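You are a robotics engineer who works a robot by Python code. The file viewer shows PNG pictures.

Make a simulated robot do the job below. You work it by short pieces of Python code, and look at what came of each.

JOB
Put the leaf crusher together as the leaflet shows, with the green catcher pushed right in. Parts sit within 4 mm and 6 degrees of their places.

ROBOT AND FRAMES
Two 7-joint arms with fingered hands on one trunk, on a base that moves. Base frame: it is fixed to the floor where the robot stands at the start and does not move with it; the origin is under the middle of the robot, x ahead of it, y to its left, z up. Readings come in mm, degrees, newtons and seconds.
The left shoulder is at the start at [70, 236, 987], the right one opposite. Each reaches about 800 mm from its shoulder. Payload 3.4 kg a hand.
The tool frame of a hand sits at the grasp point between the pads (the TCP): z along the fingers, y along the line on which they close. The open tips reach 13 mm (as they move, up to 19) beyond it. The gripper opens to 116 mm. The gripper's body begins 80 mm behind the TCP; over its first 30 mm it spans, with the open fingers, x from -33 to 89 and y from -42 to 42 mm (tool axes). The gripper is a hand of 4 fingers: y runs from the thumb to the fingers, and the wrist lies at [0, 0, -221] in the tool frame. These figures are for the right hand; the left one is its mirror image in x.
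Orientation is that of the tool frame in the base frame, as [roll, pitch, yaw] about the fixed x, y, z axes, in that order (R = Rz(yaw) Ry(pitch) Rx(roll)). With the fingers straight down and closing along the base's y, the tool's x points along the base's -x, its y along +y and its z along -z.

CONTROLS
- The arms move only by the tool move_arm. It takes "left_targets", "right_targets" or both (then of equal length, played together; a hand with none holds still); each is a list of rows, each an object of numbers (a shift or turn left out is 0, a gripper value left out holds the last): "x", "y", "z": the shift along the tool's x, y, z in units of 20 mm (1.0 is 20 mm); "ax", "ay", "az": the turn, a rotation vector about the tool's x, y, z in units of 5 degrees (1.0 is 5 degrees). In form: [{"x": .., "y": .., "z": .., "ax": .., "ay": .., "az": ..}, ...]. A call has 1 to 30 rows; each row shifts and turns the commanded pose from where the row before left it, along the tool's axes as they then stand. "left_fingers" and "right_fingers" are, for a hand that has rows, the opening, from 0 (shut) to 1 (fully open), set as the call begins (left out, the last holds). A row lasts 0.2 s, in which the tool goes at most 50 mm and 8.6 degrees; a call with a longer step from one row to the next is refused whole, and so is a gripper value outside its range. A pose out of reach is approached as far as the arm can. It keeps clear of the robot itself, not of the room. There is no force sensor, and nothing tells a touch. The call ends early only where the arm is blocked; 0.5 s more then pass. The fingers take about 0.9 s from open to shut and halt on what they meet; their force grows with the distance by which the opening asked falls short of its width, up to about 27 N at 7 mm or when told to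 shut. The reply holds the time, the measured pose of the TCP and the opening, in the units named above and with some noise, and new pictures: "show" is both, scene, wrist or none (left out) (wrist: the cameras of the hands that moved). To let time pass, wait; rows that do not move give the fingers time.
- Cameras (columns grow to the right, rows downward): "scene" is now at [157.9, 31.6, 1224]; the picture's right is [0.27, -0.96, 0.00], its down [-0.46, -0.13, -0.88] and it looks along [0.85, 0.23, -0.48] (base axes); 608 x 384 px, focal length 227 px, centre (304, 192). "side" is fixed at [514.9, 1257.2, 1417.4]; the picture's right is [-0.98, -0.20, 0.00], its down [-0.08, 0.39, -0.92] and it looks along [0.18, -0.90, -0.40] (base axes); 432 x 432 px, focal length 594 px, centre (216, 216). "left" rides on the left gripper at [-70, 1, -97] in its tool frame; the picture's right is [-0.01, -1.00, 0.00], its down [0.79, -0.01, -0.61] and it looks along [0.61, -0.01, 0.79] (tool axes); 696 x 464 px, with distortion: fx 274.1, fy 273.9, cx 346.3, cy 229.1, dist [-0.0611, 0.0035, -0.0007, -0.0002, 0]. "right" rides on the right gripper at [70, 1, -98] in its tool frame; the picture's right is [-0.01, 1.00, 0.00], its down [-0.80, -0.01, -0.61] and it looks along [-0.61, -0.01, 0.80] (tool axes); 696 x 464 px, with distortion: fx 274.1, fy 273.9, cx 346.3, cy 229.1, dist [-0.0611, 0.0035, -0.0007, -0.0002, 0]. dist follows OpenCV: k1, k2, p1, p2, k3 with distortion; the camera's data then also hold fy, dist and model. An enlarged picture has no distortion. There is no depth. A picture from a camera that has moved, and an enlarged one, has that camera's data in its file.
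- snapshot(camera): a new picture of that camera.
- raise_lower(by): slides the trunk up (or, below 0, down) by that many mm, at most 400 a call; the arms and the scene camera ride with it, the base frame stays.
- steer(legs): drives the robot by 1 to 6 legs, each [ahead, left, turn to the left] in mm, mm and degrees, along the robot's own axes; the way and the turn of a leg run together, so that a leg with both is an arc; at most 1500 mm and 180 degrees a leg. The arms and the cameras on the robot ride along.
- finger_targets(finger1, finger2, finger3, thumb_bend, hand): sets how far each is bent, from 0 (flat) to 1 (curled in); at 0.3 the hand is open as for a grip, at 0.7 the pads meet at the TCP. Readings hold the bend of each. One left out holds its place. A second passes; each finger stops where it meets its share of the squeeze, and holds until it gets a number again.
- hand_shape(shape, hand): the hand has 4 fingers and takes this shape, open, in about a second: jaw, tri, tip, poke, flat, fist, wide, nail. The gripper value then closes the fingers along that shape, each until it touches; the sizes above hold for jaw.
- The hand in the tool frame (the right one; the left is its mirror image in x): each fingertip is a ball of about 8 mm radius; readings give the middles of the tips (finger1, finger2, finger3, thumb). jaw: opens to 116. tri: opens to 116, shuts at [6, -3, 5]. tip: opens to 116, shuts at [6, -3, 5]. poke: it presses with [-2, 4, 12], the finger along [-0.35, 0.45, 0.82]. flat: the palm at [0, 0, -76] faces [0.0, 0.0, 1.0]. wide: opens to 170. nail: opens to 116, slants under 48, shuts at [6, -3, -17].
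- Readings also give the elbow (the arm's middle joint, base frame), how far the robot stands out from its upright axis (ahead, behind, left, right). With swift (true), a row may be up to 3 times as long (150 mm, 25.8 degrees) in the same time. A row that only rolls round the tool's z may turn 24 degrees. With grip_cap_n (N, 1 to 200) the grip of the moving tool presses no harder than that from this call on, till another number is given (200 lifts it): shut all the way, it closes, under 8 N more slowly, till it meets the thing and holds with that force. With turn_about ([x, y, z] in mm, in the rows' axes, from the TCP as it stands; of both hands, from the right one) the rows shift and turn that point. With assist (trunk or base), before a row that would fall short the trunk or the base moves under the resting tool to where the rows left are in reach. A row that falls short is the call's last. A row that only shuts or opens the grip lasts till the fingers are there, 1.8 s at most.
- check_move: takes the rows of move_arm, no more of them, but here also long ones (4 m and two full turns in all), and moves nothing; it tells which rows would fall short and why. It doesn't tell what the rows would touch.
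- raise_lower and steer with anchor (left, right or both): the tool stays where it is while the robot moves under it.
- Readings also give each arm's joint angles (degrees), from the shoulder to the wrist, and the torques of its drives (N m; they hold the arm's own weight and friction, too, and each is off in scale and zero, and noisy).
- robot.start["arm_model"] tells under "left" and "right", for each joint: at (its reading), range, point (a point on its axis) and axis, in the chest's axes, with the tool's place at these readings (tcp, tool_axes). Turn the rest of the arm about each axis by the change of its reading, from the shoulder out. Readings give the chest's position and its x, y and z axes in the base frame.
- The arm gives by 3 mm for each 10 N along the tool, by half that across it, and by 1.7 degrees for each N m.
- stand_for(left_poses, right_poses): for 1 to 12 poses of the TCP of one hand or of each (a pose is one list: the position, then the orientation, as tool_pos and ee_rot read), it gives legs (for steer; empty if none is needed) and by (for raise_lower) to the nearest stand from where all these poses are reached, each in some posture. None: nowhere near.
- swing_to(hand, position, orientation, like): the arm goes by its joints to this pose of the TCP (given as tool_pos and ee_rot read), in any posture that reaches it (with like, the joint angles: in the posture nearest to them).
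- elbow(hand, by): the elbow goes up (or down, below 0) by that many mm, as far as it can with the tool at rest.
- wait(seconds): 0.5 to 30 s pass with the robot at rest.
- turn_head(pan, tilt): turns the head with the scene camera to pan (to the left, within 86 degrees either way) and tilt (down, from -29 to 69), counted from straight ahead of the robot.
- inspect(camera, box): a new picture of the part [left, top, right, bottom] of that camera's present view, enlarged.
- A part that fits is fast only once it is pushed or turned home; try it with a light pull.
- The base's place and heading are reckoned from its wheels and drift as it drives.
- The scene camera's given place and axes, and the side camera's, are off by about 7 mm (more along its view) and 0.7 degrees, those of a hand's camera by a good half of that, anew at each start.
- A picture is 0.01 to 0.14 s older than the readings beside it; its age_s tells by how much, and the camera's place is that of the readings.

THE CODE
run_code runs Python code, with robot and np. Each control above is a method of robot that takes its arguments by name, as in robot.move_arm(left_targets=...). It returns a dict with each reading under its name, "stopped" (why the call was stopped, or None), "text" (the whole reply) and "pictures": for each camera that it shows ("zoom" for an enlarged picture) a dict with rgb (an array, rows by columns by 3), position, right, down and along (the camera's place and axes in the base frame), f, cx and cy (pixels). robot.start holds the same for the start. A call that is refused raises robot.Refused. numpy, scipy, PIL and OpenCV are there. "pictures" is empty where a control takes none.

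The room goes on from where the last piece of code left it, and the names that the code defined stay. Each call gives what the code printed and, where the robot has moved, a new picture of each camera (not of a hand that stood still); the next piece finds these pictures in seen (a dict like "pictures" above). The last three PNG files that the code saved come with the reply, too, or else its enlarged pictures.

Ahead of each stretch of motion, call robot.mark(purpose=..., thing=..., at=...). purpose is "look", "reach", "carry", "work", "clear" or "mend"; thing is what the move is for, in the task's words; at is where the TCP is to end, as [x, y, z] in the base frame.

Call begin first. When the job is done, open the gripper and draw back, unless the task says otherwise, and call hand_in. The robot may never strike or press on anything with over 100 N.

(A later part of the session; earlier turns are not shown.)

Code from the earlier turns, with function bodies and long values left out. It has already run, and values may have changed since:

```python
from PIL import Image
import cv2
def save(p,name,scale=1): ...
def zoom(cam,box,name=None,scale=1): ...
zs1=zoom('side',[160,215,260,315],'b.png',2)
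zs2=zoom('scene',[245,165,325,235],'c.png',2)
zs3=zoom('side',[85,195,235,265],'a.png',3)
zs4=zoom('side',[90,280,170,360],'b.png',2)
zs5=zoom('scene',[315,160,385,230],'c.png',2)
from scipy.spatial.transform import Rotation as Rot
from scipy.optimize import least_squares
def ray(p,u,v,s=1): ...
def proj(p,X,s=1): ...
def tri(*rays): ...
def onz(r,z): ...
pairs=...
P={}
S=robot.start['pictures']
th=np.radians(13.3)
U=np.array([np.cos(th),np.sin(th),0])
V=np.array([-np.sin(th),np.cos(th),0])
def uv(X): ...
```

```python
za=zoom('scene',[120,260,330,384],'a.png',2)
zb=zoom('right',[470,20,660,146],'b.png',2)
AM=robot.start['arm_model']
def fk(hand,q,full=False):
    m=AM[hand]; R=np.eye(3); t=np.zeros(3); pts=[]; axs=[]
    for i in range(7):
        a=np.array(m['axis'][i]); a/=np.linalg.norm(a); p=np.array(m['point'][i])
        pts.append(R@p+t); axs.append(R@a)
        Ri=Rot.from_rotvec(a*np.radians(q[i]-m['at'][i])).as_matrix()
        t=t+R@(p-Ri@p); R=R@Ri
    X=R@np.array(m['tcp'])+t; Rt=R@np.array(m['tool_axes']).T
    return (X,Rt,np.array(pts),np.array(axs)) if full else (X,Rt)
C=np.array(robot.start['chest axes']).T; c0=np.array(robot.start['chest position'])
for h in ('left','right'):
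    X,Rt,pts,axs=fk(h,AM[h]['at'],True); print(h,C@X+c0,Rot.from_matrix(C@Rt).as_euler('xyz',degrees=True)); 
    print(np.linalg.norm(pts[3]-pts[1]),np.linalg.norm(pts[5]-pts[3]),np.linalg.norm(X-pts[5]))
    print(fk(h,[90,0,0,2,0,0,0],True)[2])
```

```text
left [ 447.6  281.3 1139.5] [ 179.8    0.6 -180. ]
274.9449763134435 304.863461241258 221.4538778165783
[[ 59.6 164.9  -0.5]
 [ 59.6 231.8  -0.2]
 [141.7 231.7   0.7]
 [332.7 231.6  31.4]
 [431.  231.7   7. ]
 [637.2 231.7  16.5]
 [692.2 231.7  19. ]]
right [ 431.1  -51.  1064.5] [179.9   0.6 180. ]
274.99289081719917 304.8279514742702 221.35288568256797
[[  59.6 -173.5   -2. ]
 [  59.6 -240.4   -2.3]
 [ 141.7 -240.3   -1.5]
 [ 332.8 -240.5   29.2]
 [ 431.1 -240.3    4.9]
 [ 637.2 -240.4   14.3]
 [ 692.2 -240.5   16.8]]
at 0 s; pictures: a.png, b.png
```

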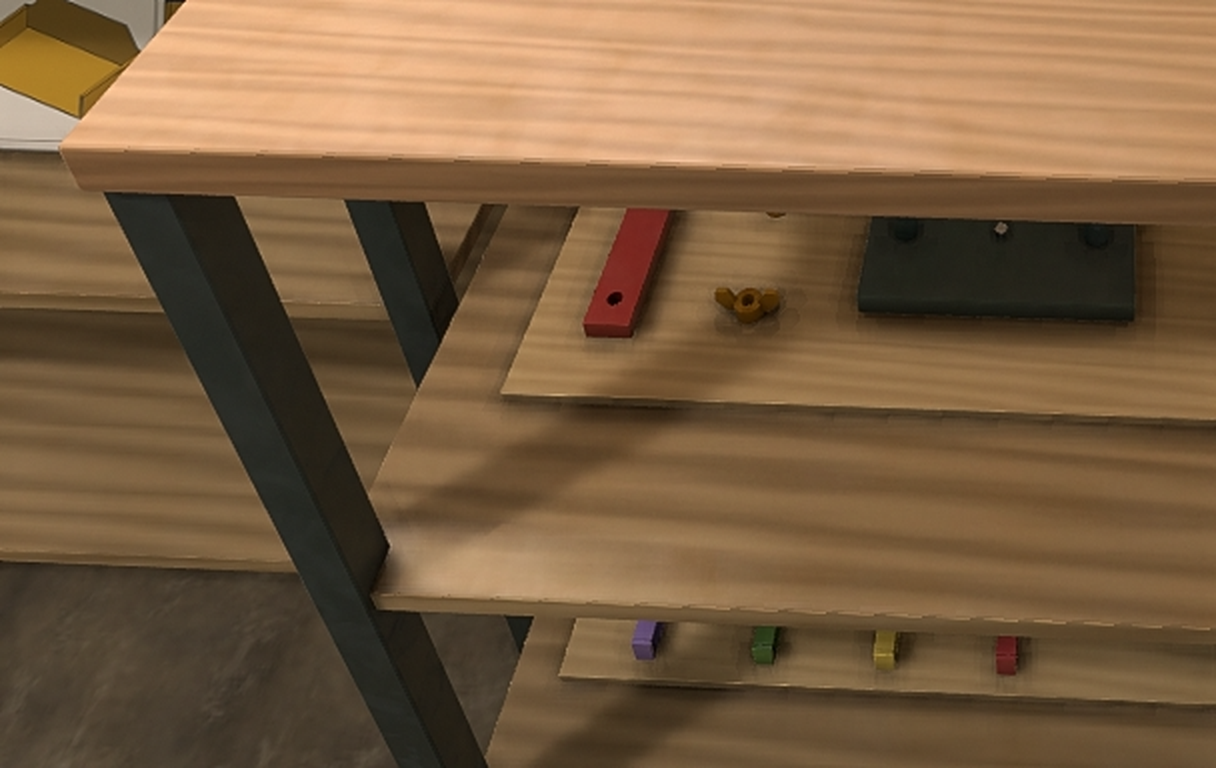

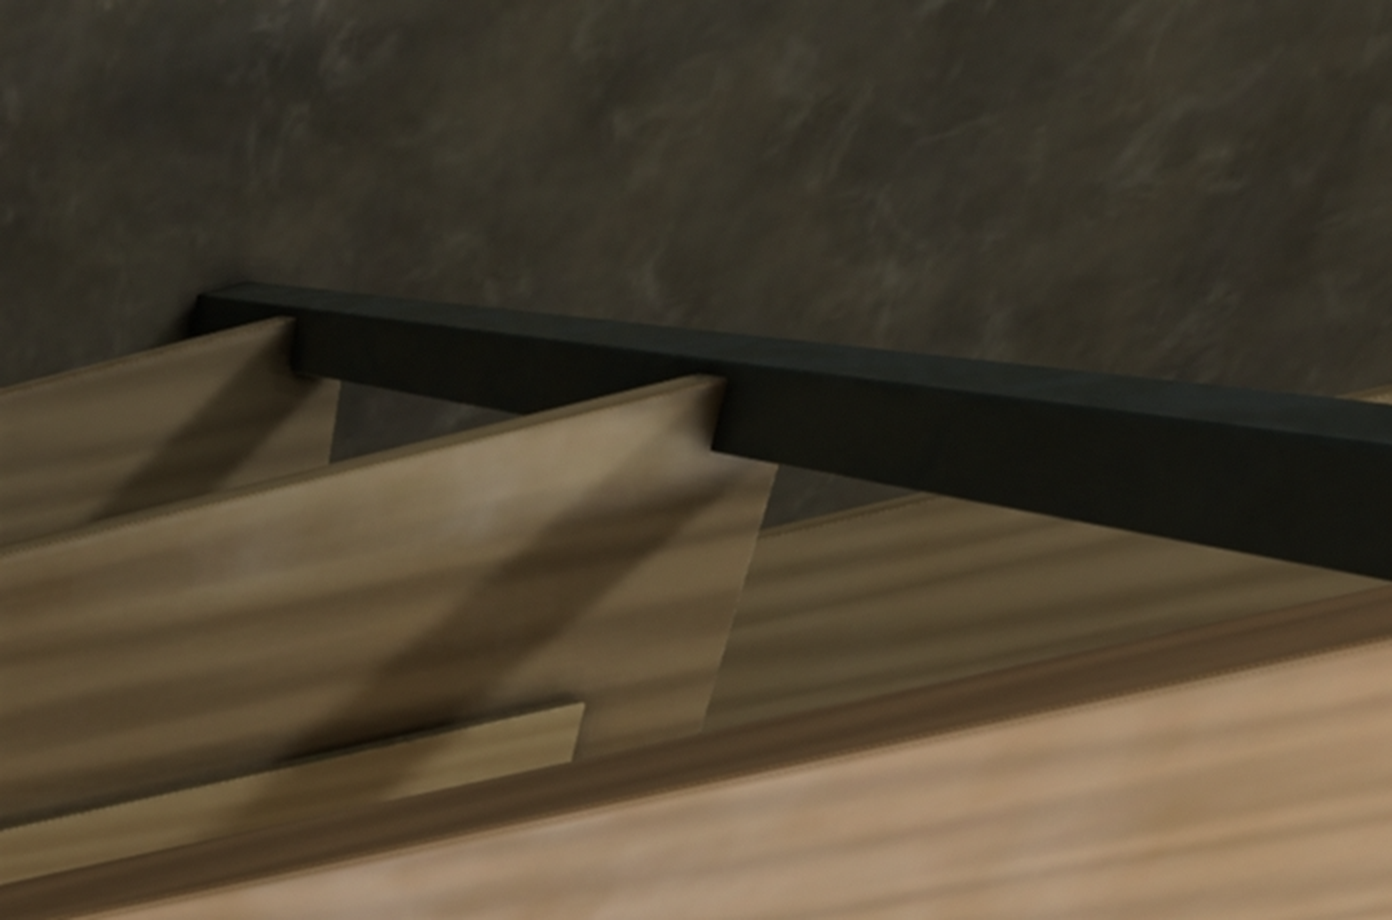

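```python
X,e=tri(ray(za,372,596,2),ray(zb,725,378,2)); print('shelf1 corner',uv(X),e)
X,e=tri(ray(za,502,394,2),ray(zb,585,703,2)); print('board corner',uv(X),e)
o,d=ray(zb,295,319,2)
for z in (100,150,200,250): print('shelf2',uv(onz((o,d),z)))
print('leg foot',uv(onz(ray(zb,200,295,2),0)))
def Rz(a): return Rot.from_euler('z',a,degrees=True).as_matrix()
def Rx(a): return Rot.from_euler('x',a,degrees=True).as_matrix()
def Ry(a): return Rot.from_euler('y',a,degrees=True).as_matrix()
def down(yaw): return Rz(yaw)@Rx(180)
def ik(hand,X,R,q0,w=0.02):
    rg=np.array(AM[hand]['range']); q0=np.clip(np.array(q0,float),rg[:,0]+.1,rg[:,1]-.1)
    def f(q):
        x,r=fk(hand,q)
        return np.r_[x-X,np.degrees(Rot.from_matrix(r@R.T).as_rotvec())*3,w*(q-q0)]
    s=least_squares(f,q0,bounds=(rg[:,0],rg[:,1]),max_nfev=60)
    return s.x,np.linalg.norm(s.fun[:6])
def inchest(Xuv,Ruv,stand):
    u,v,h,dz=stand; Rr=Rz(h)
    return Rr.T@(np.array(Xuv)-[u,v,0])-np.array([15,5,988+dz]),Rr.T@Ruv
import time
t=time.time()
for stand in [(250,50,0,0),(230,100,25,50),(230,130,35,50)]:
    print(stand)
    for hand,name,X,R in [('left','cat pick a',(905,200,835),down(75.4)),('left','cat pick b',(905,200,835),down(255.4)),('left','cat place 270',(770,170,850),down(270)),('left','cat place 90',(770,170,850),down(90)),
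       ('right','r1 pick',(770,-123,842),down(270)),('right','r2 pick',(890,-123,842),down(270)),('right','hop pick',(1000,-130,855),down(277)),('right','place',(770,72,893),down(180)),('right','place tilt',(770,106,893),Rx(-40)@down(180)),('right','hop place',(770,90,990),down(180))]:
        q,e=ik(hand,*inchest(X,R,stand),AM[hand]['at']); print('  ',hand,name,q,round(e,1))
print(time.time()-t)
```

```text
shelf1 corner [538.1 393.7 423. ] [6.0, 6.0]
board corner [649.4 365.7 429.9] [5.7, 5.7]
shelf2 [541.4 398.6 100. ]
shelf2 [532.4 373.6 150. ]
shelf2 [523.5 348.7 200. ]
shelf2 [514.5 323.7 250. ]
leg foot [533.5 392.8   0. ]
(250, 50, 0, 0)
   left cat pick a [  96.1    5.7  -89.2   27.2  -88.9   94.  -172. ] 10.6
   left cat pick b [ 100.7   -4.4 -137.5   11.5  -40.5   90.8   -2.6] 6.9
   left cat place 270 [ 137.4   10.2 -147.    83.8  -31.1   65.7   34.2] 0.0
   left cat place 90 [ 124.6   23.  -125.    83.9  -54.9   76.7 -133.4] 0.0
   right r1 pick [101.   38.5 -92.4  87.7 -81.3  95.4  49.3] 0.0
   right r2 pick [ 99.    8.2 -97.1  27.7 -80.8  95.8  19.4] 0.1
   right hop pick [ 97.4   1.3 -94.   11.4 -86.5  80.4   3.2] 63.9
   right place [107.2   2.  -93.   59.2 -73.6  97.2 147.7] 0.0
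   right place tilt [ 106.6  -23.  -100.1   38.9  -91.2  115.   142.3] 43.1
   right hop place [116.2 -12.  -90.2  32.4 -70.6 108.9 137.5] 0.0
(230, 100, 25, 50)
   left cat pick a [  89.7  -23.   -90.2   23.9  -92.    66.8 -172. ] 91.4
   left cat pick b [ 89.7 -23.  -90.1  23.7 -91.8  66.8   7.6] 91.5
   left cat place 270 [ 94.1 -23.  -90.3  35.  -86.2  86.8  33. ] 20.2
   left cat place 90 [  94.1  -23.   -90.3   35.   -86.2   86.8 -146.9] 20.1
   right r1 pick [ 105.4   90.3 -100.9  110.7  -88.5   94.9   45.4] 0.0
   right r2 pick [ 101.6   68.5 -101.6   74.1  -85.9   91.1   30.1] 0.0
   right hop pick [ 94.   35.5 -90.2  11.5 -92.3  89.9  -6.1] 16.2
   right place [106.5  56.1 -97.5 101.3 -79.5  94.9 159.9] 0.0
   right place tilt [ 110.4   17.7 -118.2   72.8  -76.7  115.   160.7] 0.0
   right hop place [114.1  48.2 -92.1  90.8 -73.1 106.1 159.6] 0.0
(230, 130, 35, 50)
   left cat pick a [  87.6  -23.   -90.    39.7  -94.9   56.6 -165.8] 133.4
   left cat pick b [ 87.6 -23.  -90.   39.7 -94.9  56.6  14.2] 133.5
   left cat place 270 [ 93.5 -23.  -90.   50.7 -87.6  74.2  39. ] 64.7
   left cat place 90 [  93.5  -23.   -90.    50.7  -87.6   74.2 -141. ] 64.6
   right r1 pick [105.5 113.  -96.2 114.8 -92.3 100.5  36.9] 0.0
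   right r2 pick [ 105.5   90.3 -100.8   81.1  -91.1   95.1   25.8] 0.0
   right hop pick [  97.3   51.8 -102.6   11.9  -83.1   92.4  -12.2] 3.6
   right place [109.4  80.2 -97.2 113.7 -82.  100.2 159. ] 0.0
   right place tilt [ 118.    41.2 -123.8   93.7  -77.4  115.   167.8] 0.0
   right hop place [117.1  70.7 -90.7 103.9 -74.4 112.3 161.2] 0.0
5.1177990436553955
at 0 s; pictures: none, as the robot has not moved
```

```python
zb=zoom('left',[330,90,510,260])
top=[(650,240),(500,242),(430,285),(385,350),(365,450),(358,620),(860,243),(915,262),(950,300),(962,350),(935,480),(890,640)]
for z in (250,280,300):
    print(z,[tuple(np.round(onz(ray(zb,*p,2),z)[:2]).astype(int).tolist()) for p in top])
bot=[(650,176),(490,177),(445,190),(410,215),(378,260),(360,320),(800,180),(830,190)]
for z in (40,80): print(z,[tuple(np.round(onz(ray(zb,*p,2),z)[:2]).astype(int).tolist()) for p in bot])
poses=[('cat pick',(908,205,830),Rz(255.4)@Ry(25)@Rx(180)),('cat place',(770,175,845),Rz(450)@Ry(25)@Rx(180)),
 ('r1 pick',(770,-123,842),down(270)),('r1 place',(770,72,893),down(180)),('r2 pick',(890,-123,842),down(270)),('r2 place',(770,106,893),Rx(-42)@down(180)),('hop pick',(1000,-130,855),down(277)),('hop place',(770,90,990),down(180))]
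print(poses[0][2][:,2],poses[1][2][:,2],poses[5][2][:,2])
for stand in [(215,90,45,100),(225,60,55,100),(235,40,65,100)]:
    u,v,h,dz=stand
    print(stand,'shoulder',(Rz(h)@[72,-236,0])[:2]+[u,v])
    for name,X,R in poses:
        q0=[105,70,-97,80,-80,95,-90 if name=='cat place' else 60]
        q,e=ik('right',*inchest(X,R,stand),q0); print('  ',name,q,round(e,1))
```

```text
250 [(220, 43), (218, 144), (188, 190), (141, 219), (64, 230), (-85, 230), (220, -100), (207, -141), (181, -173), (145, -192), (44, -201), (-100, -205)]
280 [(229, 50), (227, 149), (198, 193), (153, 221), (78, 232), (-66, 231), (229, -89), (217, -128), (192, -159), (157, -177), (59, -186), (-80, -190)]
300 [(236, 55), (233, 152), (205, 195), (161, 222), (87, 233), (-54, 233), (235, -81), (223, -120), (199, -150), (165, -167), (68, -176), (-68, -180)]
40 [(205, -1), (202, 127), (192, 163), (172, 190), (135, 214), (84, 227), (203, -122), (195, -148)]
80 [(215, 8), (213, 132), (203, 167), (184, 193), (148, 216), (99, 229), (214, -109), (206, -134)]
[ 0.1  0.4 -0.9] [-0.  -0.4 -0.9] [ 0.  -0.7 -0.7]
(215, 90, 45, 100) shoulder [432.8 -26. ]
   cat pick [  89.8   70.8 -100.1   81.8  -79.    57.1   66.9] 0.0
   cat place [  97.2   50.8 -107.4   90.6  -88.1  103.6  -96.4] 0.0
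   r1 pick [ 96.5 124.6 -97.7 117.1 -94.7  90.2  37.8] 0.0
   r1 place [103.3  91.8 -98.3 117.2 -88.   95.3 160.5] 0.0
   r2 pick [  99.   102.1 -101.    84.2  -92.1   88.1   27.4] 0.0
   r2 place [ 110.4   50.7 -123.1   93.8  -83.2  114.9  172. ] 0.1
   hop pick [  92.6   68.7 -101.2   25.2  -82.3   87.4   -5.8] 0.1
   hop place [113.3  83.7 -92.4 110.7 -79.8 109.1 163.6] 0.0
(225, 60, 55, 100) shoulder [459.6 -16.4]
   cat pick [  94.6   85.9 -104.9   90.9  -82.2   56.4   71.6] 0.0
   cat place [  98.1   63.9 -107.7   98.4  -88.4  104.8  -91.3] 0.0
   r1 pick [ 94.9 140.6 -95.6 122.5 -94.9  90.4  37.1] 0.0
   r1 place [102.7 106.1 -95.4 124.1 -89.2  98.2 163.2] 0.0
   r2 pick [ 97.1 118.2 -97.1  91.7 -93.9  89.6  28.7] 0.0
   r2 place [ 129.3   55.8 -147.    99.6  -74.5  107.9  172. ] 9.1
   hop pick [ 100.    92.  -101.6   47.2  -89.8   88.9    3.2] 0.0
   hop place [111.2  96.5 -86.3 117.4 -80.2 113.6 167.8] 0.0
(235, 40, 65, 100) shoulder [479.3   5.5]
   cat pick [ 100.   102.6 -107.8   98.1  -86.6   58.8   73.4] 0.0
   cat place [  98.3   79.3 -106.8  106.5  -90.   107.   -87.9] 0.0
   r1 pick [ 39.2 147.  -90.1 118.9 -60.1  52.3  24.9] 21.6
   r1 place [101.6 122.3 -91.9 129.7 -89.9 100.7 162.5] 0.0
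   r2 pick [ 94.9 133.6 -94.4  95.4 -94.   89.8  27. ] 0.0
   r2 place [-26.2 135.8  -4.8 109.3 -60.5  89.5 171.7] 0.0
   hop pick [ 96.9 109.  -94.2  55.1 -93.8  90.7   4.1] 0.0
   hop place [100.8 111.5 -73.4 123.  -78.3 115.  168.5] 0.0
at 0 s; pictures: 018_zoom.png
```

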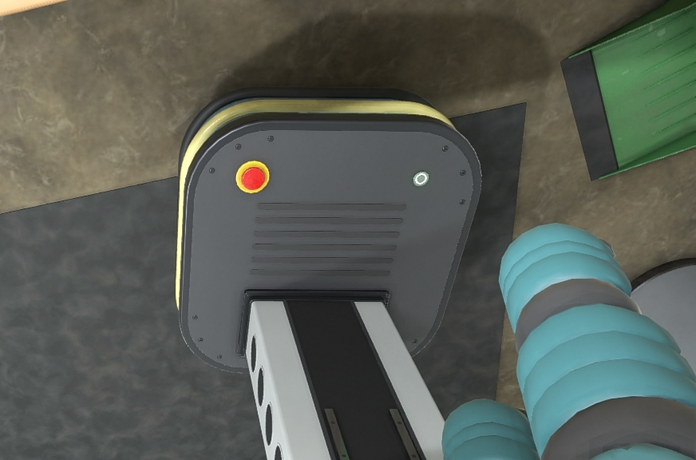

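```python
def W(X): X=np.array(X,float); return X[0]*U+X[1]*V+np.array([0,0,X[2]])
robot.mark(purpose='reach',thing='green catcher',at=W((908,205,832)).round().tolist())
tgt=W((220,80,0))[:2]-np.array([2.0,0.2]); turn=58.0
h=np.radians(turn/2)
al=(Rz(-0.3-turn/2)[:2,:2]@tgt)/(np.sin(h)/h); print(al)
r=robot.raise_lower(by=90); print(r['stopped'])
r=robot.steer(legs=[[float(al[0]),float(al[1]),turn]]); print(r['text'])
r=robot.turn_head(pan=-48,tilt=42); print(r['stopped'], {k:v for k,v in r['pictures']['scene'].items() if k!='rgb'})
```

```text
[241.9  17.8]
None
time_s: 5.1
left_tool_pos: [200.7, 664.1, 1225.5]
left_ee_rot: [-179.9, -0.2, -122.5]
left_opening: 115.9
left_shape: jaw
left_bend: [0.3, 0.3, 0.3, 0.3]
left_fingertips: [[-19.3, 65.9, 5.0], [19.8, 65.8, 4.8], [18.9, -65.3, 5.8], [-18.9, -66.2, 4.9]]
left_joint angles: [156.7, 28.0, -137.5, 58.0, -40.3, 115.1, -73.4]
left_joint torques: [10.17, -3.41, 2.98, -4.29, -0.06, -0.06, -0.09]
left_elbow: [1.5, 469.9, 1296.9]
right_tool_pos: [468.8, 470.2, 1150.9]
right_ee_rot: [-179.8, -0.2, -122.6]
right_opening: 115.8
right_shape: jaw
right_bend: [0.3, 0.3, 0.3, 0.3]
right_fingertips: [[19.2, 66.0, 4.0], [-19.9, 66.2, 5.0], [-18.9, -66.1, 5.3], [18.7, -65.8, 5.1]]
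right_joint angles: [124.6, 13.9, -82.2, 69.6, -62.2, 115.3, 154.3]
right_joint torques: [11.36, 2.26, 4.25, -2.25, 0.09, -0.02, 0.0]
right_elbow: [578.2, 222.9, 1233.4]
trunk travel left (down, up): [-584.0, 356.0]
robot x, y, heading: [191.1, 125.2, 57.7]
stands out: [555.0, 263.0, 414.0, 349.0]
chest position: [199.0, 129.8, 1078.4]
chest axes: [[0.5379, 0.843, -0.0085], [-0.843, 0.5379, 0.0048], [0.0086, 0.0046, 1.0]]
head pan, tilt: [15.4, 28.0]
None {'position': array([ 317.7,  187. , 1290. ]), 'right': array([ 0.2, -1. ,  0. ]), 'down': array([-0.7, -0.1, -0.7]), 'along': array([ 0.7,  0.1, -0.7]), 'f': 226.9, 'cx': 304.0, 'cy': 192.0, 'age_s': 0.039}
at 7 s; pictures: scene, right, left, side
```

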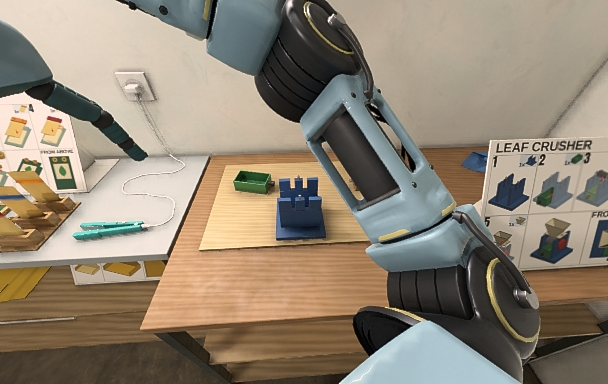

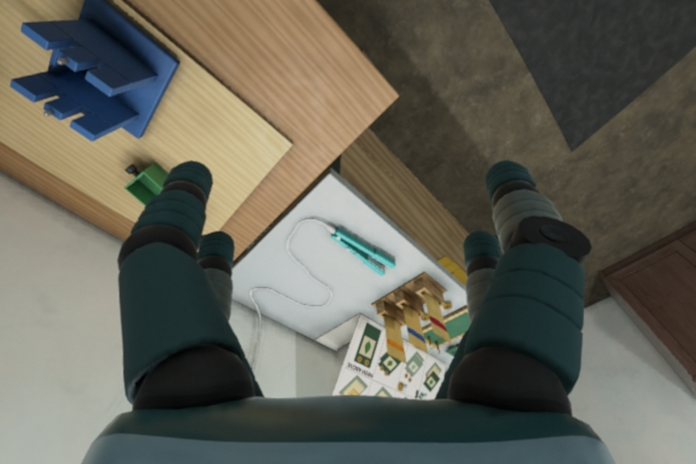

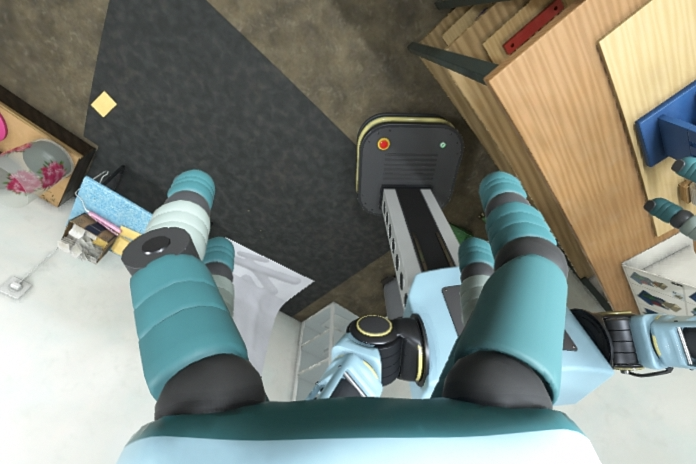

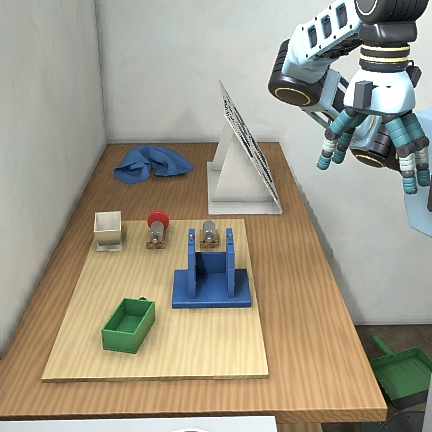

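```python
np.set_printoptions(precision=2,suppress=True,linewidth=150)
st=r
zl=zoom('scene',[485,140,608,215],'a.png',2)
zc1=zoom('scene',[228,165,336,245],'b.png',2)
zr1=zoom('right',[0,0,190,210],'c.png',2)
print({k:v for k,v in zr1.items() if k!='rgb'})
```

```text
{'position': array([ 432.3,  409.8, 1249.3]), 'right': array([-0.84,  0.55, -0.  ]), 'down': array([0.43, 0.67, 0.6 ]), 'along': array([ 0.33,  0.51, -0.8 ]), 'f': 499.1, 'cx': 789.7, 'cy': 495.0, 'age_s': 0.029}
at 7 s; pictures: a.png, b.png, c.png
```

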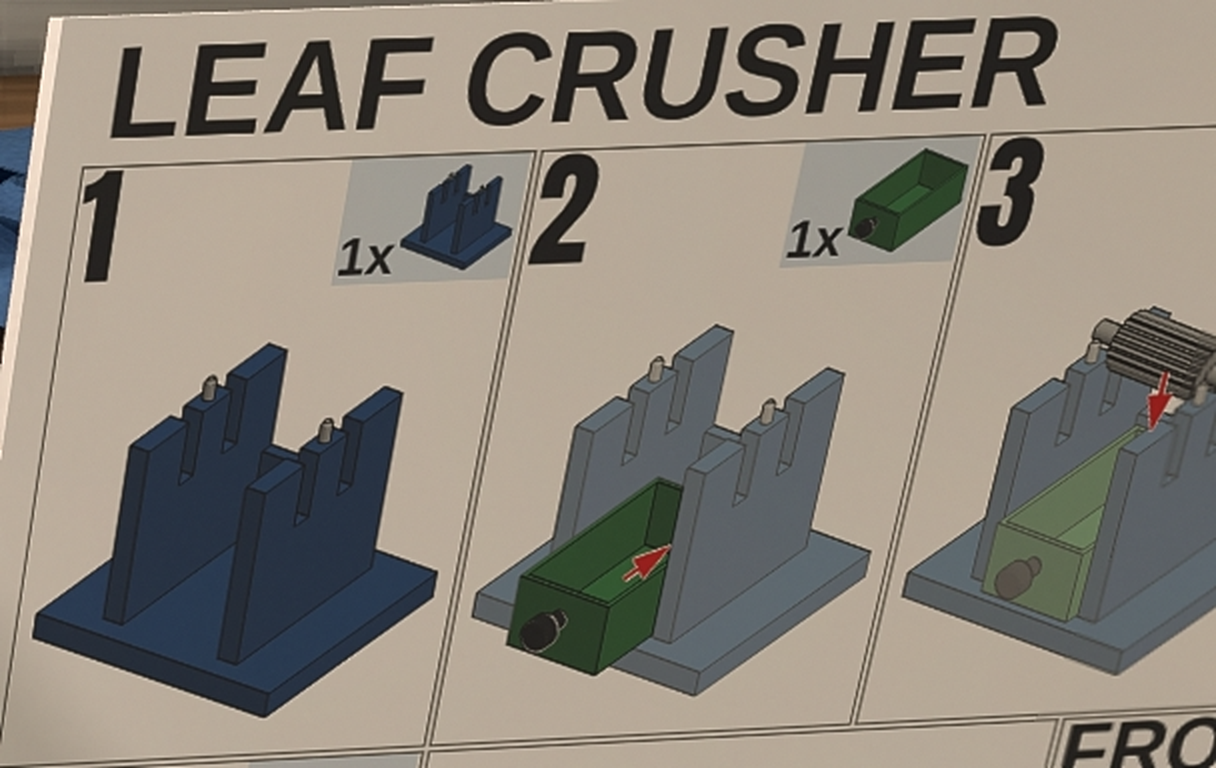

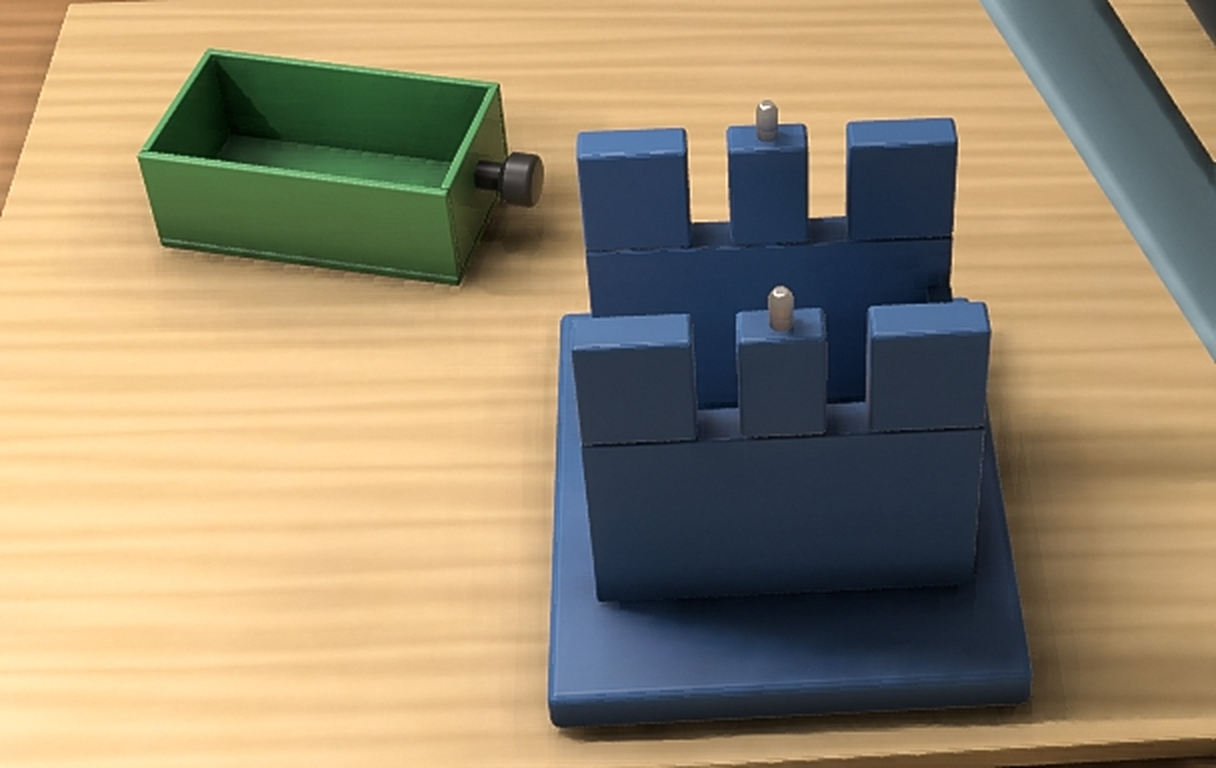

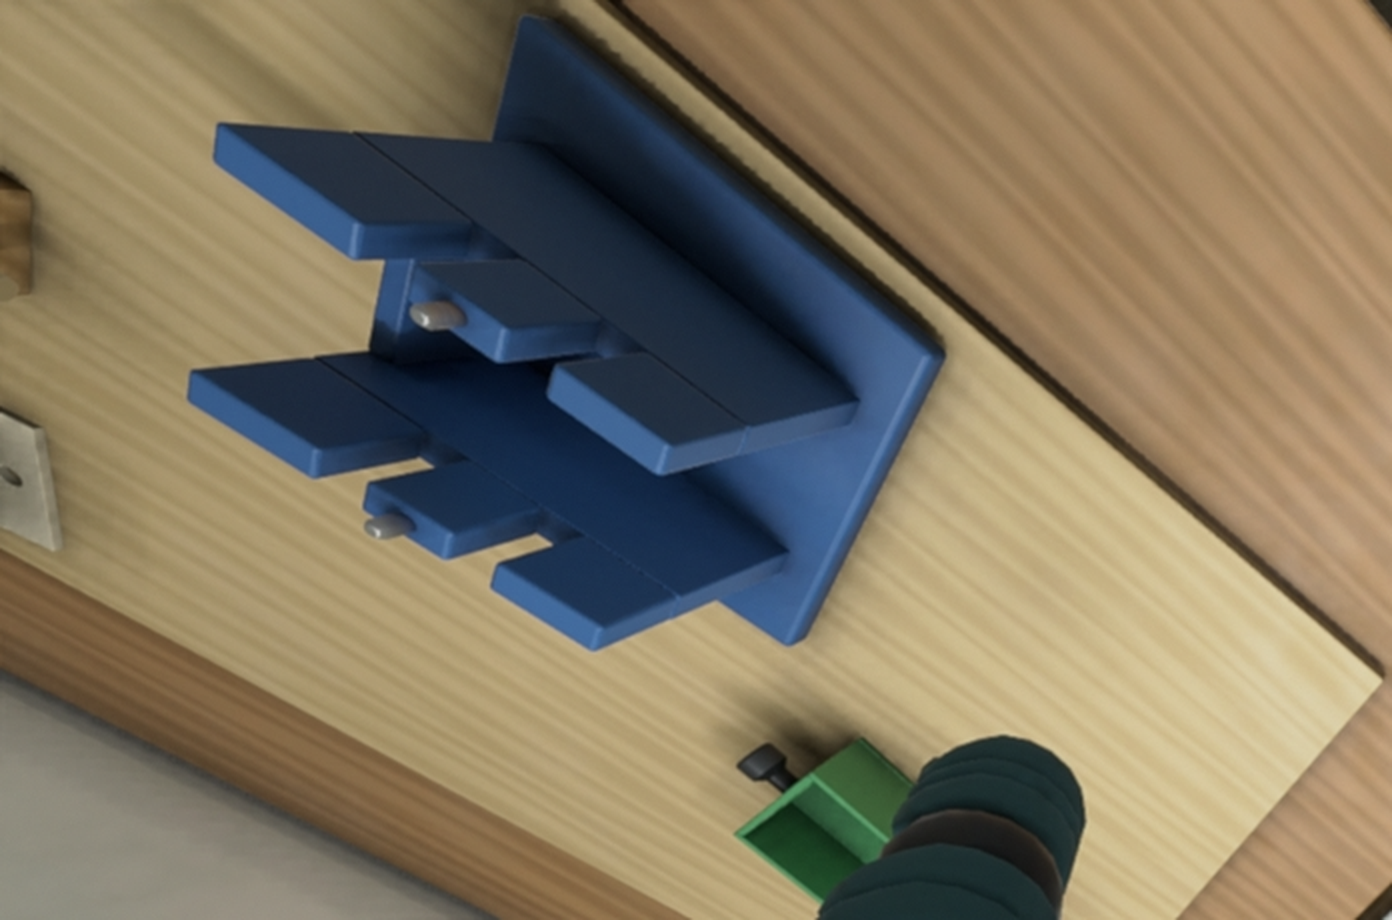

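```python
from scipy.ndimage import map_coordinates, gaussian_filter
def T_(R,t): M=np.eye(4); M[:3,:3]=R; M[:3,3]=t; return M
def camT(p):
    R=np.stack([p['right'],p['down'],p['along']],1); u_,_,vt=np.linalg.svd(R); return T_(u_@vt,p['position'])
def dT(x): return T_(Rot.from_rotvec(np.radians(x[3:6])).as_matrix(),x[:3])
def ap(M,X): return np.asarray(X,float)@M[:3,:3].T+M[:3,3]
def pj(p,Xc): return np.stack([p['f']*Xc[:,0]/Xc[:,2]+p['cx']-0.5,p['f']*Xc[:,1]/Xc[:,2]+p['cy']-0.5],1)
def frame_boxes(d):
    A,B,T,ai,ao,L,h1,h2,s1,s2,bw,bh=d
    bx=[((-A,-B,-T),(A,B,0))]
    for s in (-1,1):
        a0,a1=sorted((s*ai,s*ao))
        bx+=[((a0,-L,0),(a1,L,h1)),((a0,-L,h1),(a1,-s2,h2)),((a0,-s1,h1),(a1,s1,h2)),((a0,s2,h1),(a1,L,h2))]
    bx.append(((-ai,-L,0),(ai,-L+bw,bh)))
    return np.array(bx,float)
FD=np.array([74,63,12,31,43,51,62,98,11,23,8,58.])
def cat_boxes(d):
    a,b,h,t=d
    return np.array([((-a,-b,0),(a,b,t)),((-a,-b,0),(-a+t,b,h)),((a-t,-b,0),(a,b,h)),((-a,-b,0),(a,-b+t,h)),((-a,b-t,0),(a,b,h))],float)
CD=np.array([29.2,51.3,39,3.])
def box_samples(bx,step=3.0):
    I=[];F=[];D=[]
    for i,(lo,hi) in enumerate(bx):
        for ax in range(3):
            L=hi[ax]-lo[ax]
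            if L<6: continue
            n=max(2,int((L-4)/step)); ts=np.linspace(2.5/L,1-2.5/L,n)
            o=[k for k in range(3) if k!=ax]
            for s0 in (0,1):
                for s1 in (0,1):
                    for t in ts:
                        f=np.zeros(3); f[ax]=t; f[o[0]]=s0; f[o[1]]=s1
                        I.append(i);F.append(f);D.append(np.eye(3)[ax])
    I=np.array(I);F=np.array(F);D=np.array(D)
    X=bx[I,0]+F*(bx[I,1]-bx[I,0])
    # keep true edges only: count filled quadrants round the edge
    cnt=np.zeros(len(X),int)
    E1=np.roll(D,1,1);E2=np.roll(D,2,1)
    for s0 in (-.3,.3):
        for s1 in (-.3,.3):
            Y=X+s0*E1+s1*E2
            cnt+=((Y[:,None]>bx[None,:,0])&(Y[:,None]<bx[None,:,1])).all(2).any(1)
    k=(cnt==1)
    return I[k],F[k],D[k]
def visible(X,c,bx,sh=0.25):
    d=X-c; d[np.abs(d)<1e-9]=1e-9
    t0=(bx[None,:,0]+sh-c)/d[:,None]; t1=(bx[None,:,1]-sh-c)/d[:,None]
    tn=np.minimum(t0,t1).max(2); tf=np.maximum(t0,t1).min(2)
    return ~((tn<tf)&(tn<1)&(tf>0)).any(1)
class Mod:
    def __init__(s,fn,d): s.fn=fn; s.d=np.array(d,float); s.I,s.F,s.D=box_samples(fn(s.d))
    def pts(s,d=None):
        bx=s.fn(s.d if d is None else d); return bx[s.I,0]+s.F*(bx[s.I,1]-bx[s.I,0])
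    def vis(s,c): return visible(s.pts(),c,s.fn(s.d))
FM=Mod(frame_boxes,FD); CM=Mod(cat_boxes,CD)
def lab(p):
    if '_lab' not in p:
        im=np.asarray(p['rgb']).astype(np.float32); p['_lab']=gaussian_filter(np.sqrt(im+4)*10,(0.8,0.8,0))
    return p['_lab']
def match(p,M,mod,w,mask=None,thr=1.5):
    X=mod.pts(); c=np.linalg.inv(M)[:3,3]; Xc=ap(M,X)
    a=pj(p,Xc); b=pj(p,ap(M,X+mod.D*0.5)); t=b-a; ln=np.linalg.norm(t,axis=1); t/=ln[:,None]+1e-9; n=np.stack([-t[:,1],t[:,0]],1)
    H,Wd=p['rgb'].shape[:2]
    ok=mod.vis(c)&(Xc[:,2]>10)&(a[:,0]>w+2)&(a[:,0]<Wd-w-3)&(a[:,1]>w+2)&(a[:,1]<H-w-3)
    if mask is not None: ok[ok]&=~mask[a[ok,1].astype(int),a[ok,0].astype(int)]
    idx=np.where(ok)[0]; s=np.arange(-w-1,w+1.01,0.5); L=lab(p)
    prof=0
    for k in (-1.5,0,1.5):
        Q=a[idx,None]+s[None,:,None]*n[idx,None]+k*t[idx,None]
        prof=prof+np.stack([map_coordinates(L[...,ch],[Q[...,1],Q[...,0]],order=1,mode='nearest') for ch in range(3)],-1)/3
    g=np.linalg.norm(prof[:,2:]-prof[:,:-2],axis=2); ss=s[1:-1]
    pk=(g[:,1:-1]>=g[:,:-2])&(g[:,1:-1]>=g[:,2:])
    sc=np.where(pk,g[:,1:-1]*np.exp(-0.5*(ss[1:-1]/(0.7*w))**2),0); j=sc.argmax(1)+1; ii=np.arange(len(idx))
    g0,g1,g2=g[ii,j-1],g[ii,j],g[ii,j+1]; off=ss[j]+0.5*np.clip(0.5*(g0-g2)/(g0-2*g1+g2-1e-9),-1,1)
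    k=(g1>thr)&(sc.max(1)>0)
    return idx[k],a[idx[k]]+off[k,None]*n[idx[k]],n[idx[k]],np.clip(g1[k]/8,0.3,1)
def resid(p,M,X,m):
    idx,q,n,wt=m; return ((pj(p,ap(M,X[idx]))-q)*n).sum(1)*wt
def fitcam(p,M0,mod,ws=(10,6,4,2.5,2),mask=None):
    M=M0.copy()
    for w in ws:
        m=match(p,M,mod,w,mask); X=mod.pts()
        s=least_squares(lambda x:np.r_[resid(p,M@dT(x),X,m),x[:3]/10,x[3:]/1.0],np.zeros(6),loss='cauchy',f_scale=max(0.6,w/4))
        M=M@dT(s.x)
    return M,np.median(np.abs(s.fun)),len(m[0])
def overlay(p,items,name,s=2):
    im=np.ascontiguousarray(cv2.resize(np.asarray(p['rgb']).astype('uint8'),None,fx=s,fy=s,interpolation=cv2.INTER_CUBIC))
    for M,mod,col in items:
        if isinstance(mod,np.ndarray): X=mod
        else: X=mod.pts()[mod.vis(np.linalg.inv(M)[:3,3])]
        Xc=ap(M,X); Xc=Xc[Xc[:,2]>5]
        for q in (pj(p,Xc)+0.5)*s-0.5:
            if abs(q).max()<5000: cv2.circle(im,(int(round(q[0])),int(round(q[1]))),1,col,-1)
    Image.fromarray(im).save(name)
inv=np.linalg.inv
TF=T_(Rz(13.3),W((770,89.5,821))); TC=T_(Rz(-181.3),[837.2,435,807])
views={'side':zs1,'sc0':zs2,'sc1':zc1,'r1':zr1}; Ms={}
for k,p in views.items():
    M0=inv(camT(p))@TF
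    Ms[k],e,n=fitcam(p,M0,FM,ws=(14,14,10,8,6,4,2.5,2))
    Tw=camT(p)@Ms[k]; print(k,uv(Tw[:3,3]),Rot.from_matrix(Tw[:3,:3]).as_euler('xyz',degrees=True),e,n)
overlay(zs1,[(Ms['side'],FM,(255,255,0))],'a.png');overlay(zc1,[(Ms['sc1'],FM,(255,255,0))],'b.png');overlay(zr1,[(Ms['r1'],FM,(255,255,0))],'c.png')
```

```text
side [770.9   96.39 826.7 ] [-0.82  0.25 12.83] 0.39422462288233506 570
sc0 [772.78  89.82 816.75] [-0.65  0.31 13.06] 0.4981199210389565 552
sc1 [773.46  93.16 818.11] [ 0.59  0.32 13.43] 0.4227001948723336 500
r1 [775.69  89.89 822.03] [ 0.54  0.66 12.44] 0.30393972518866497 571
at 7 s; pictures: a.png, b.png, c.png
```

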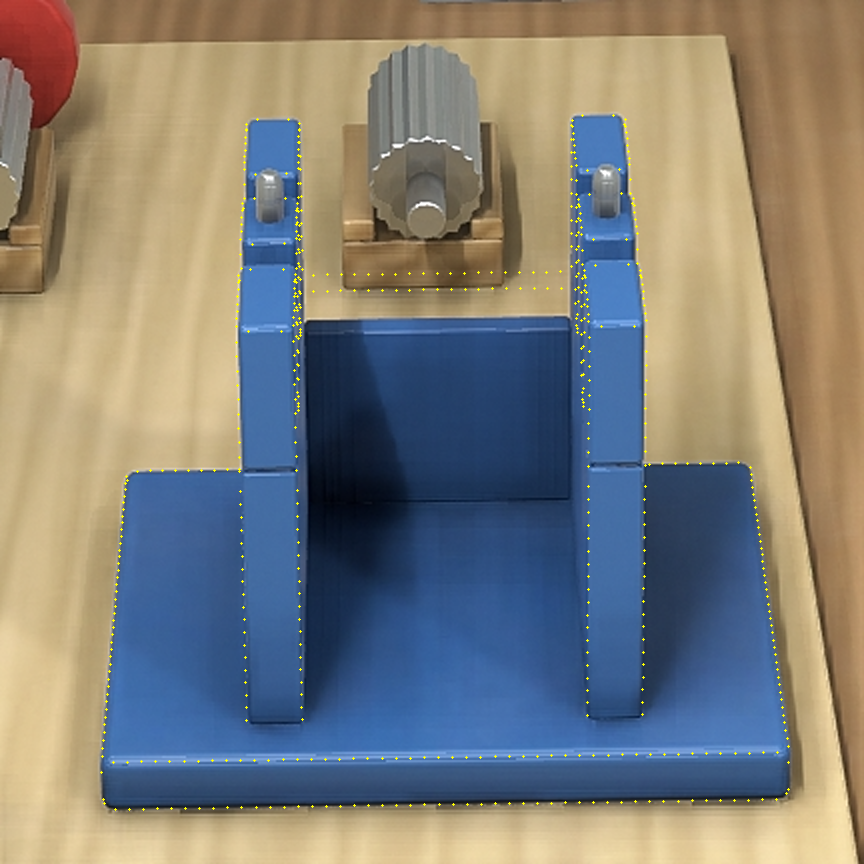

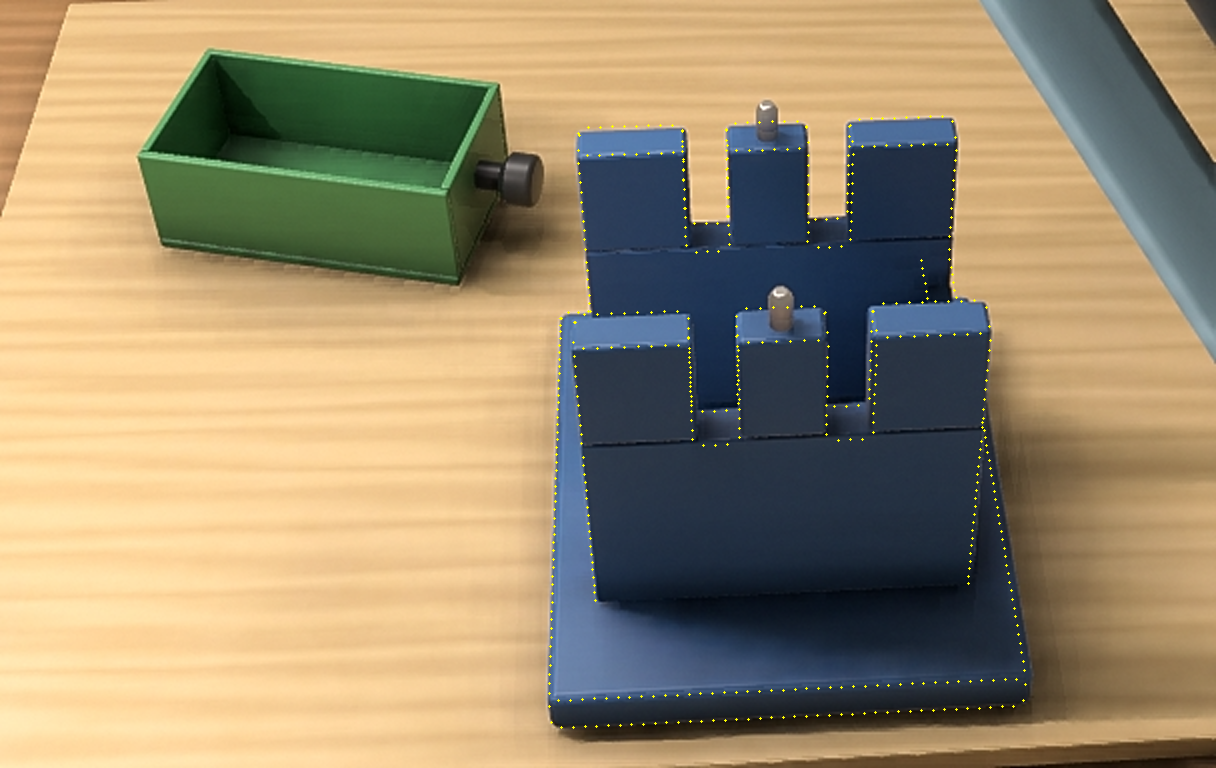

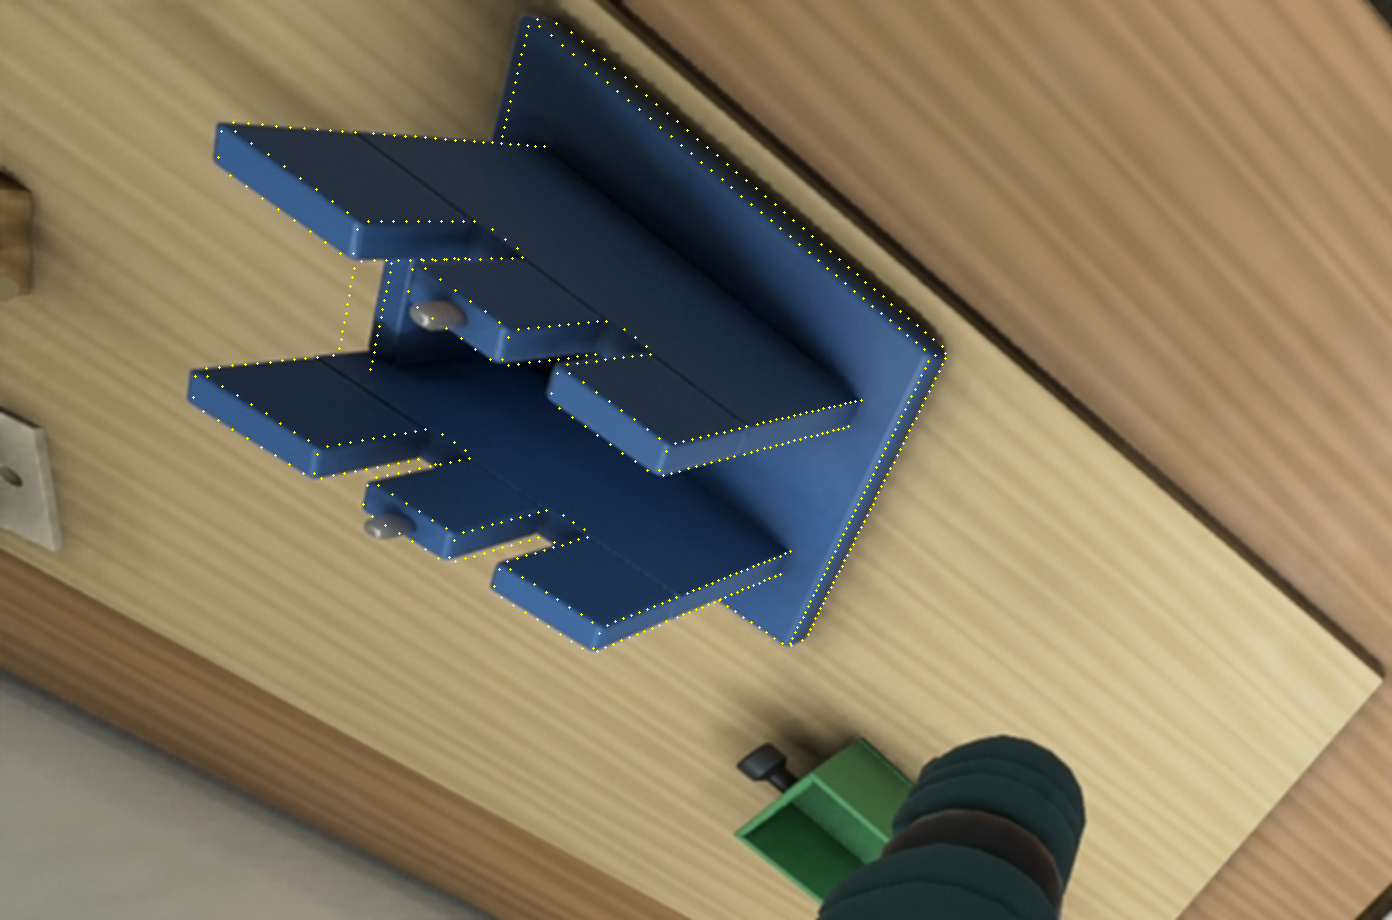

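```python
FM.d[11]=46
def jointfit(views,Ms,mod,free,ws=(4,3,2,2),masks={}):
    ks=list(views)
    for w in ws:
        m={k:match(views[k],Ms[k],mod,w,masks.get(k)) for k in ks}; d0=mod.d.copy()
        def f(x):
            d=d0.copy(); d[free]+=x[:len(free)]; X=mod.pts(d); o=[x[:len(free)]/3]
            for i,k in enumerate(ks):
                xx=x[len(free)+6*i:][:6]; o+=[resid(views[k],Ms[k]@dT(xx),X,m[k]),xx/10]
            return np.concatenate(o)
        s=least_squares(f,np.zeros(len(free)+6*len(ks)),loss='cauchy',f_scale=0.6)
        mod.d[free]+=s.x[:len(free)]
        for i,k in enumerate(ks): Ms[k]=Ms[k]@dT(s.x[len(free)+6*i:][:6])
    return np.median(np.abs(s.fun))
print(jointfit(views,Ms,FM,list(range(1,12))),FM.d)
for k,p in views.items():
    Tw=camT(p)@Ms[k]; print(k,uv(Tw[:3,3]),Rot.from_matrix(Tw[:3,:3]).as_euler('xyz',degrees=True))
# catcher against the frame
def fitobj(vs,T0,mod,free=(),dof=(0,1,2,5),ws=(12,8,6,4,2.5,2)):
    T=T0.copy(); free=list(free); dof=list(dof)
    for w in ws:
        m=[match(p,M@T,mod,w,mk) for p,M,mk in vs]; d0=mod.d.copy()
        def un(x):
            y=np.zeros(6); y[dof]=x[:len(dof)]; d=d0.copy(); d[free]+=x[len(dof):]; return T@dT(y),d
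        def f(x):
            Tt,d=un(x); X=mod.pts(d)
            return np.concatenate([resid(p,M@Tt,X,mm) for (p,M,mk),mm in zip(vs,m)]+[x/(5 if w<5 else 2)])
        s=least_squares(f,np.zeros(len(dof)+len(free)),loss='cauchy',f_scale=max(.6,w/4))
        T,mod.d=un(s.x)
    return T,np.median(np.abs(s.fun))
def show(T): return np.r_[T[:3,3],Rot.from_matrix(T[:3,:3]).as_euler('xyz',degrees=True)]
vs=[(zs4,Ms['side'],None),(zs2,Ms['sc0'],None),(zc1,Ms['sc1'],None)]
T0=inv(TF)@TC; T0[2,3]=-12
TCf,e=fitobj(vs,T0,CM); print(show(TCf),e)
TCf,e=fitobj(vs,TCf,CM,free=(0,1,2,3),ws=(3,2,2)); print(show(TCf),e,CM.d)
overlay(zs4,[(Ms['side']@TCf,CM,(255,255,0))],'a.png');overlay(zc1,[(Ms['sc1'],FM,(255,255,0)),(Ms['sc1']@TCf,CM,(255,0,0))],'b.png')
```

```text
0.24294814847608626 [74.   63.88 11.76 31.1  42.47 51.31 62.94 97.29 10.79 21.91  7.36 46.34]
side [770.92  98.73 828.01] [-0.25  0.28 12.86]
sc0 [770.96  90.43 818.23] [-0.29  0.31 13.14]
sc1 [772.78  92.35 818.8 ] [ 0.06  0.46 13.27]
r1 [775.32  89.49 823.33] [ 0.18  0.61 12.48]
[142.61 141.45 -12.25   0.     0.   165.78] 0.4404249982253763
[142.5  141.58 -12.03   0.     0.   165.73] 0.3266410677460463 [29.03 51.41 38.75  2.73]
at 7 s; pictures: a.png, b.png
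```

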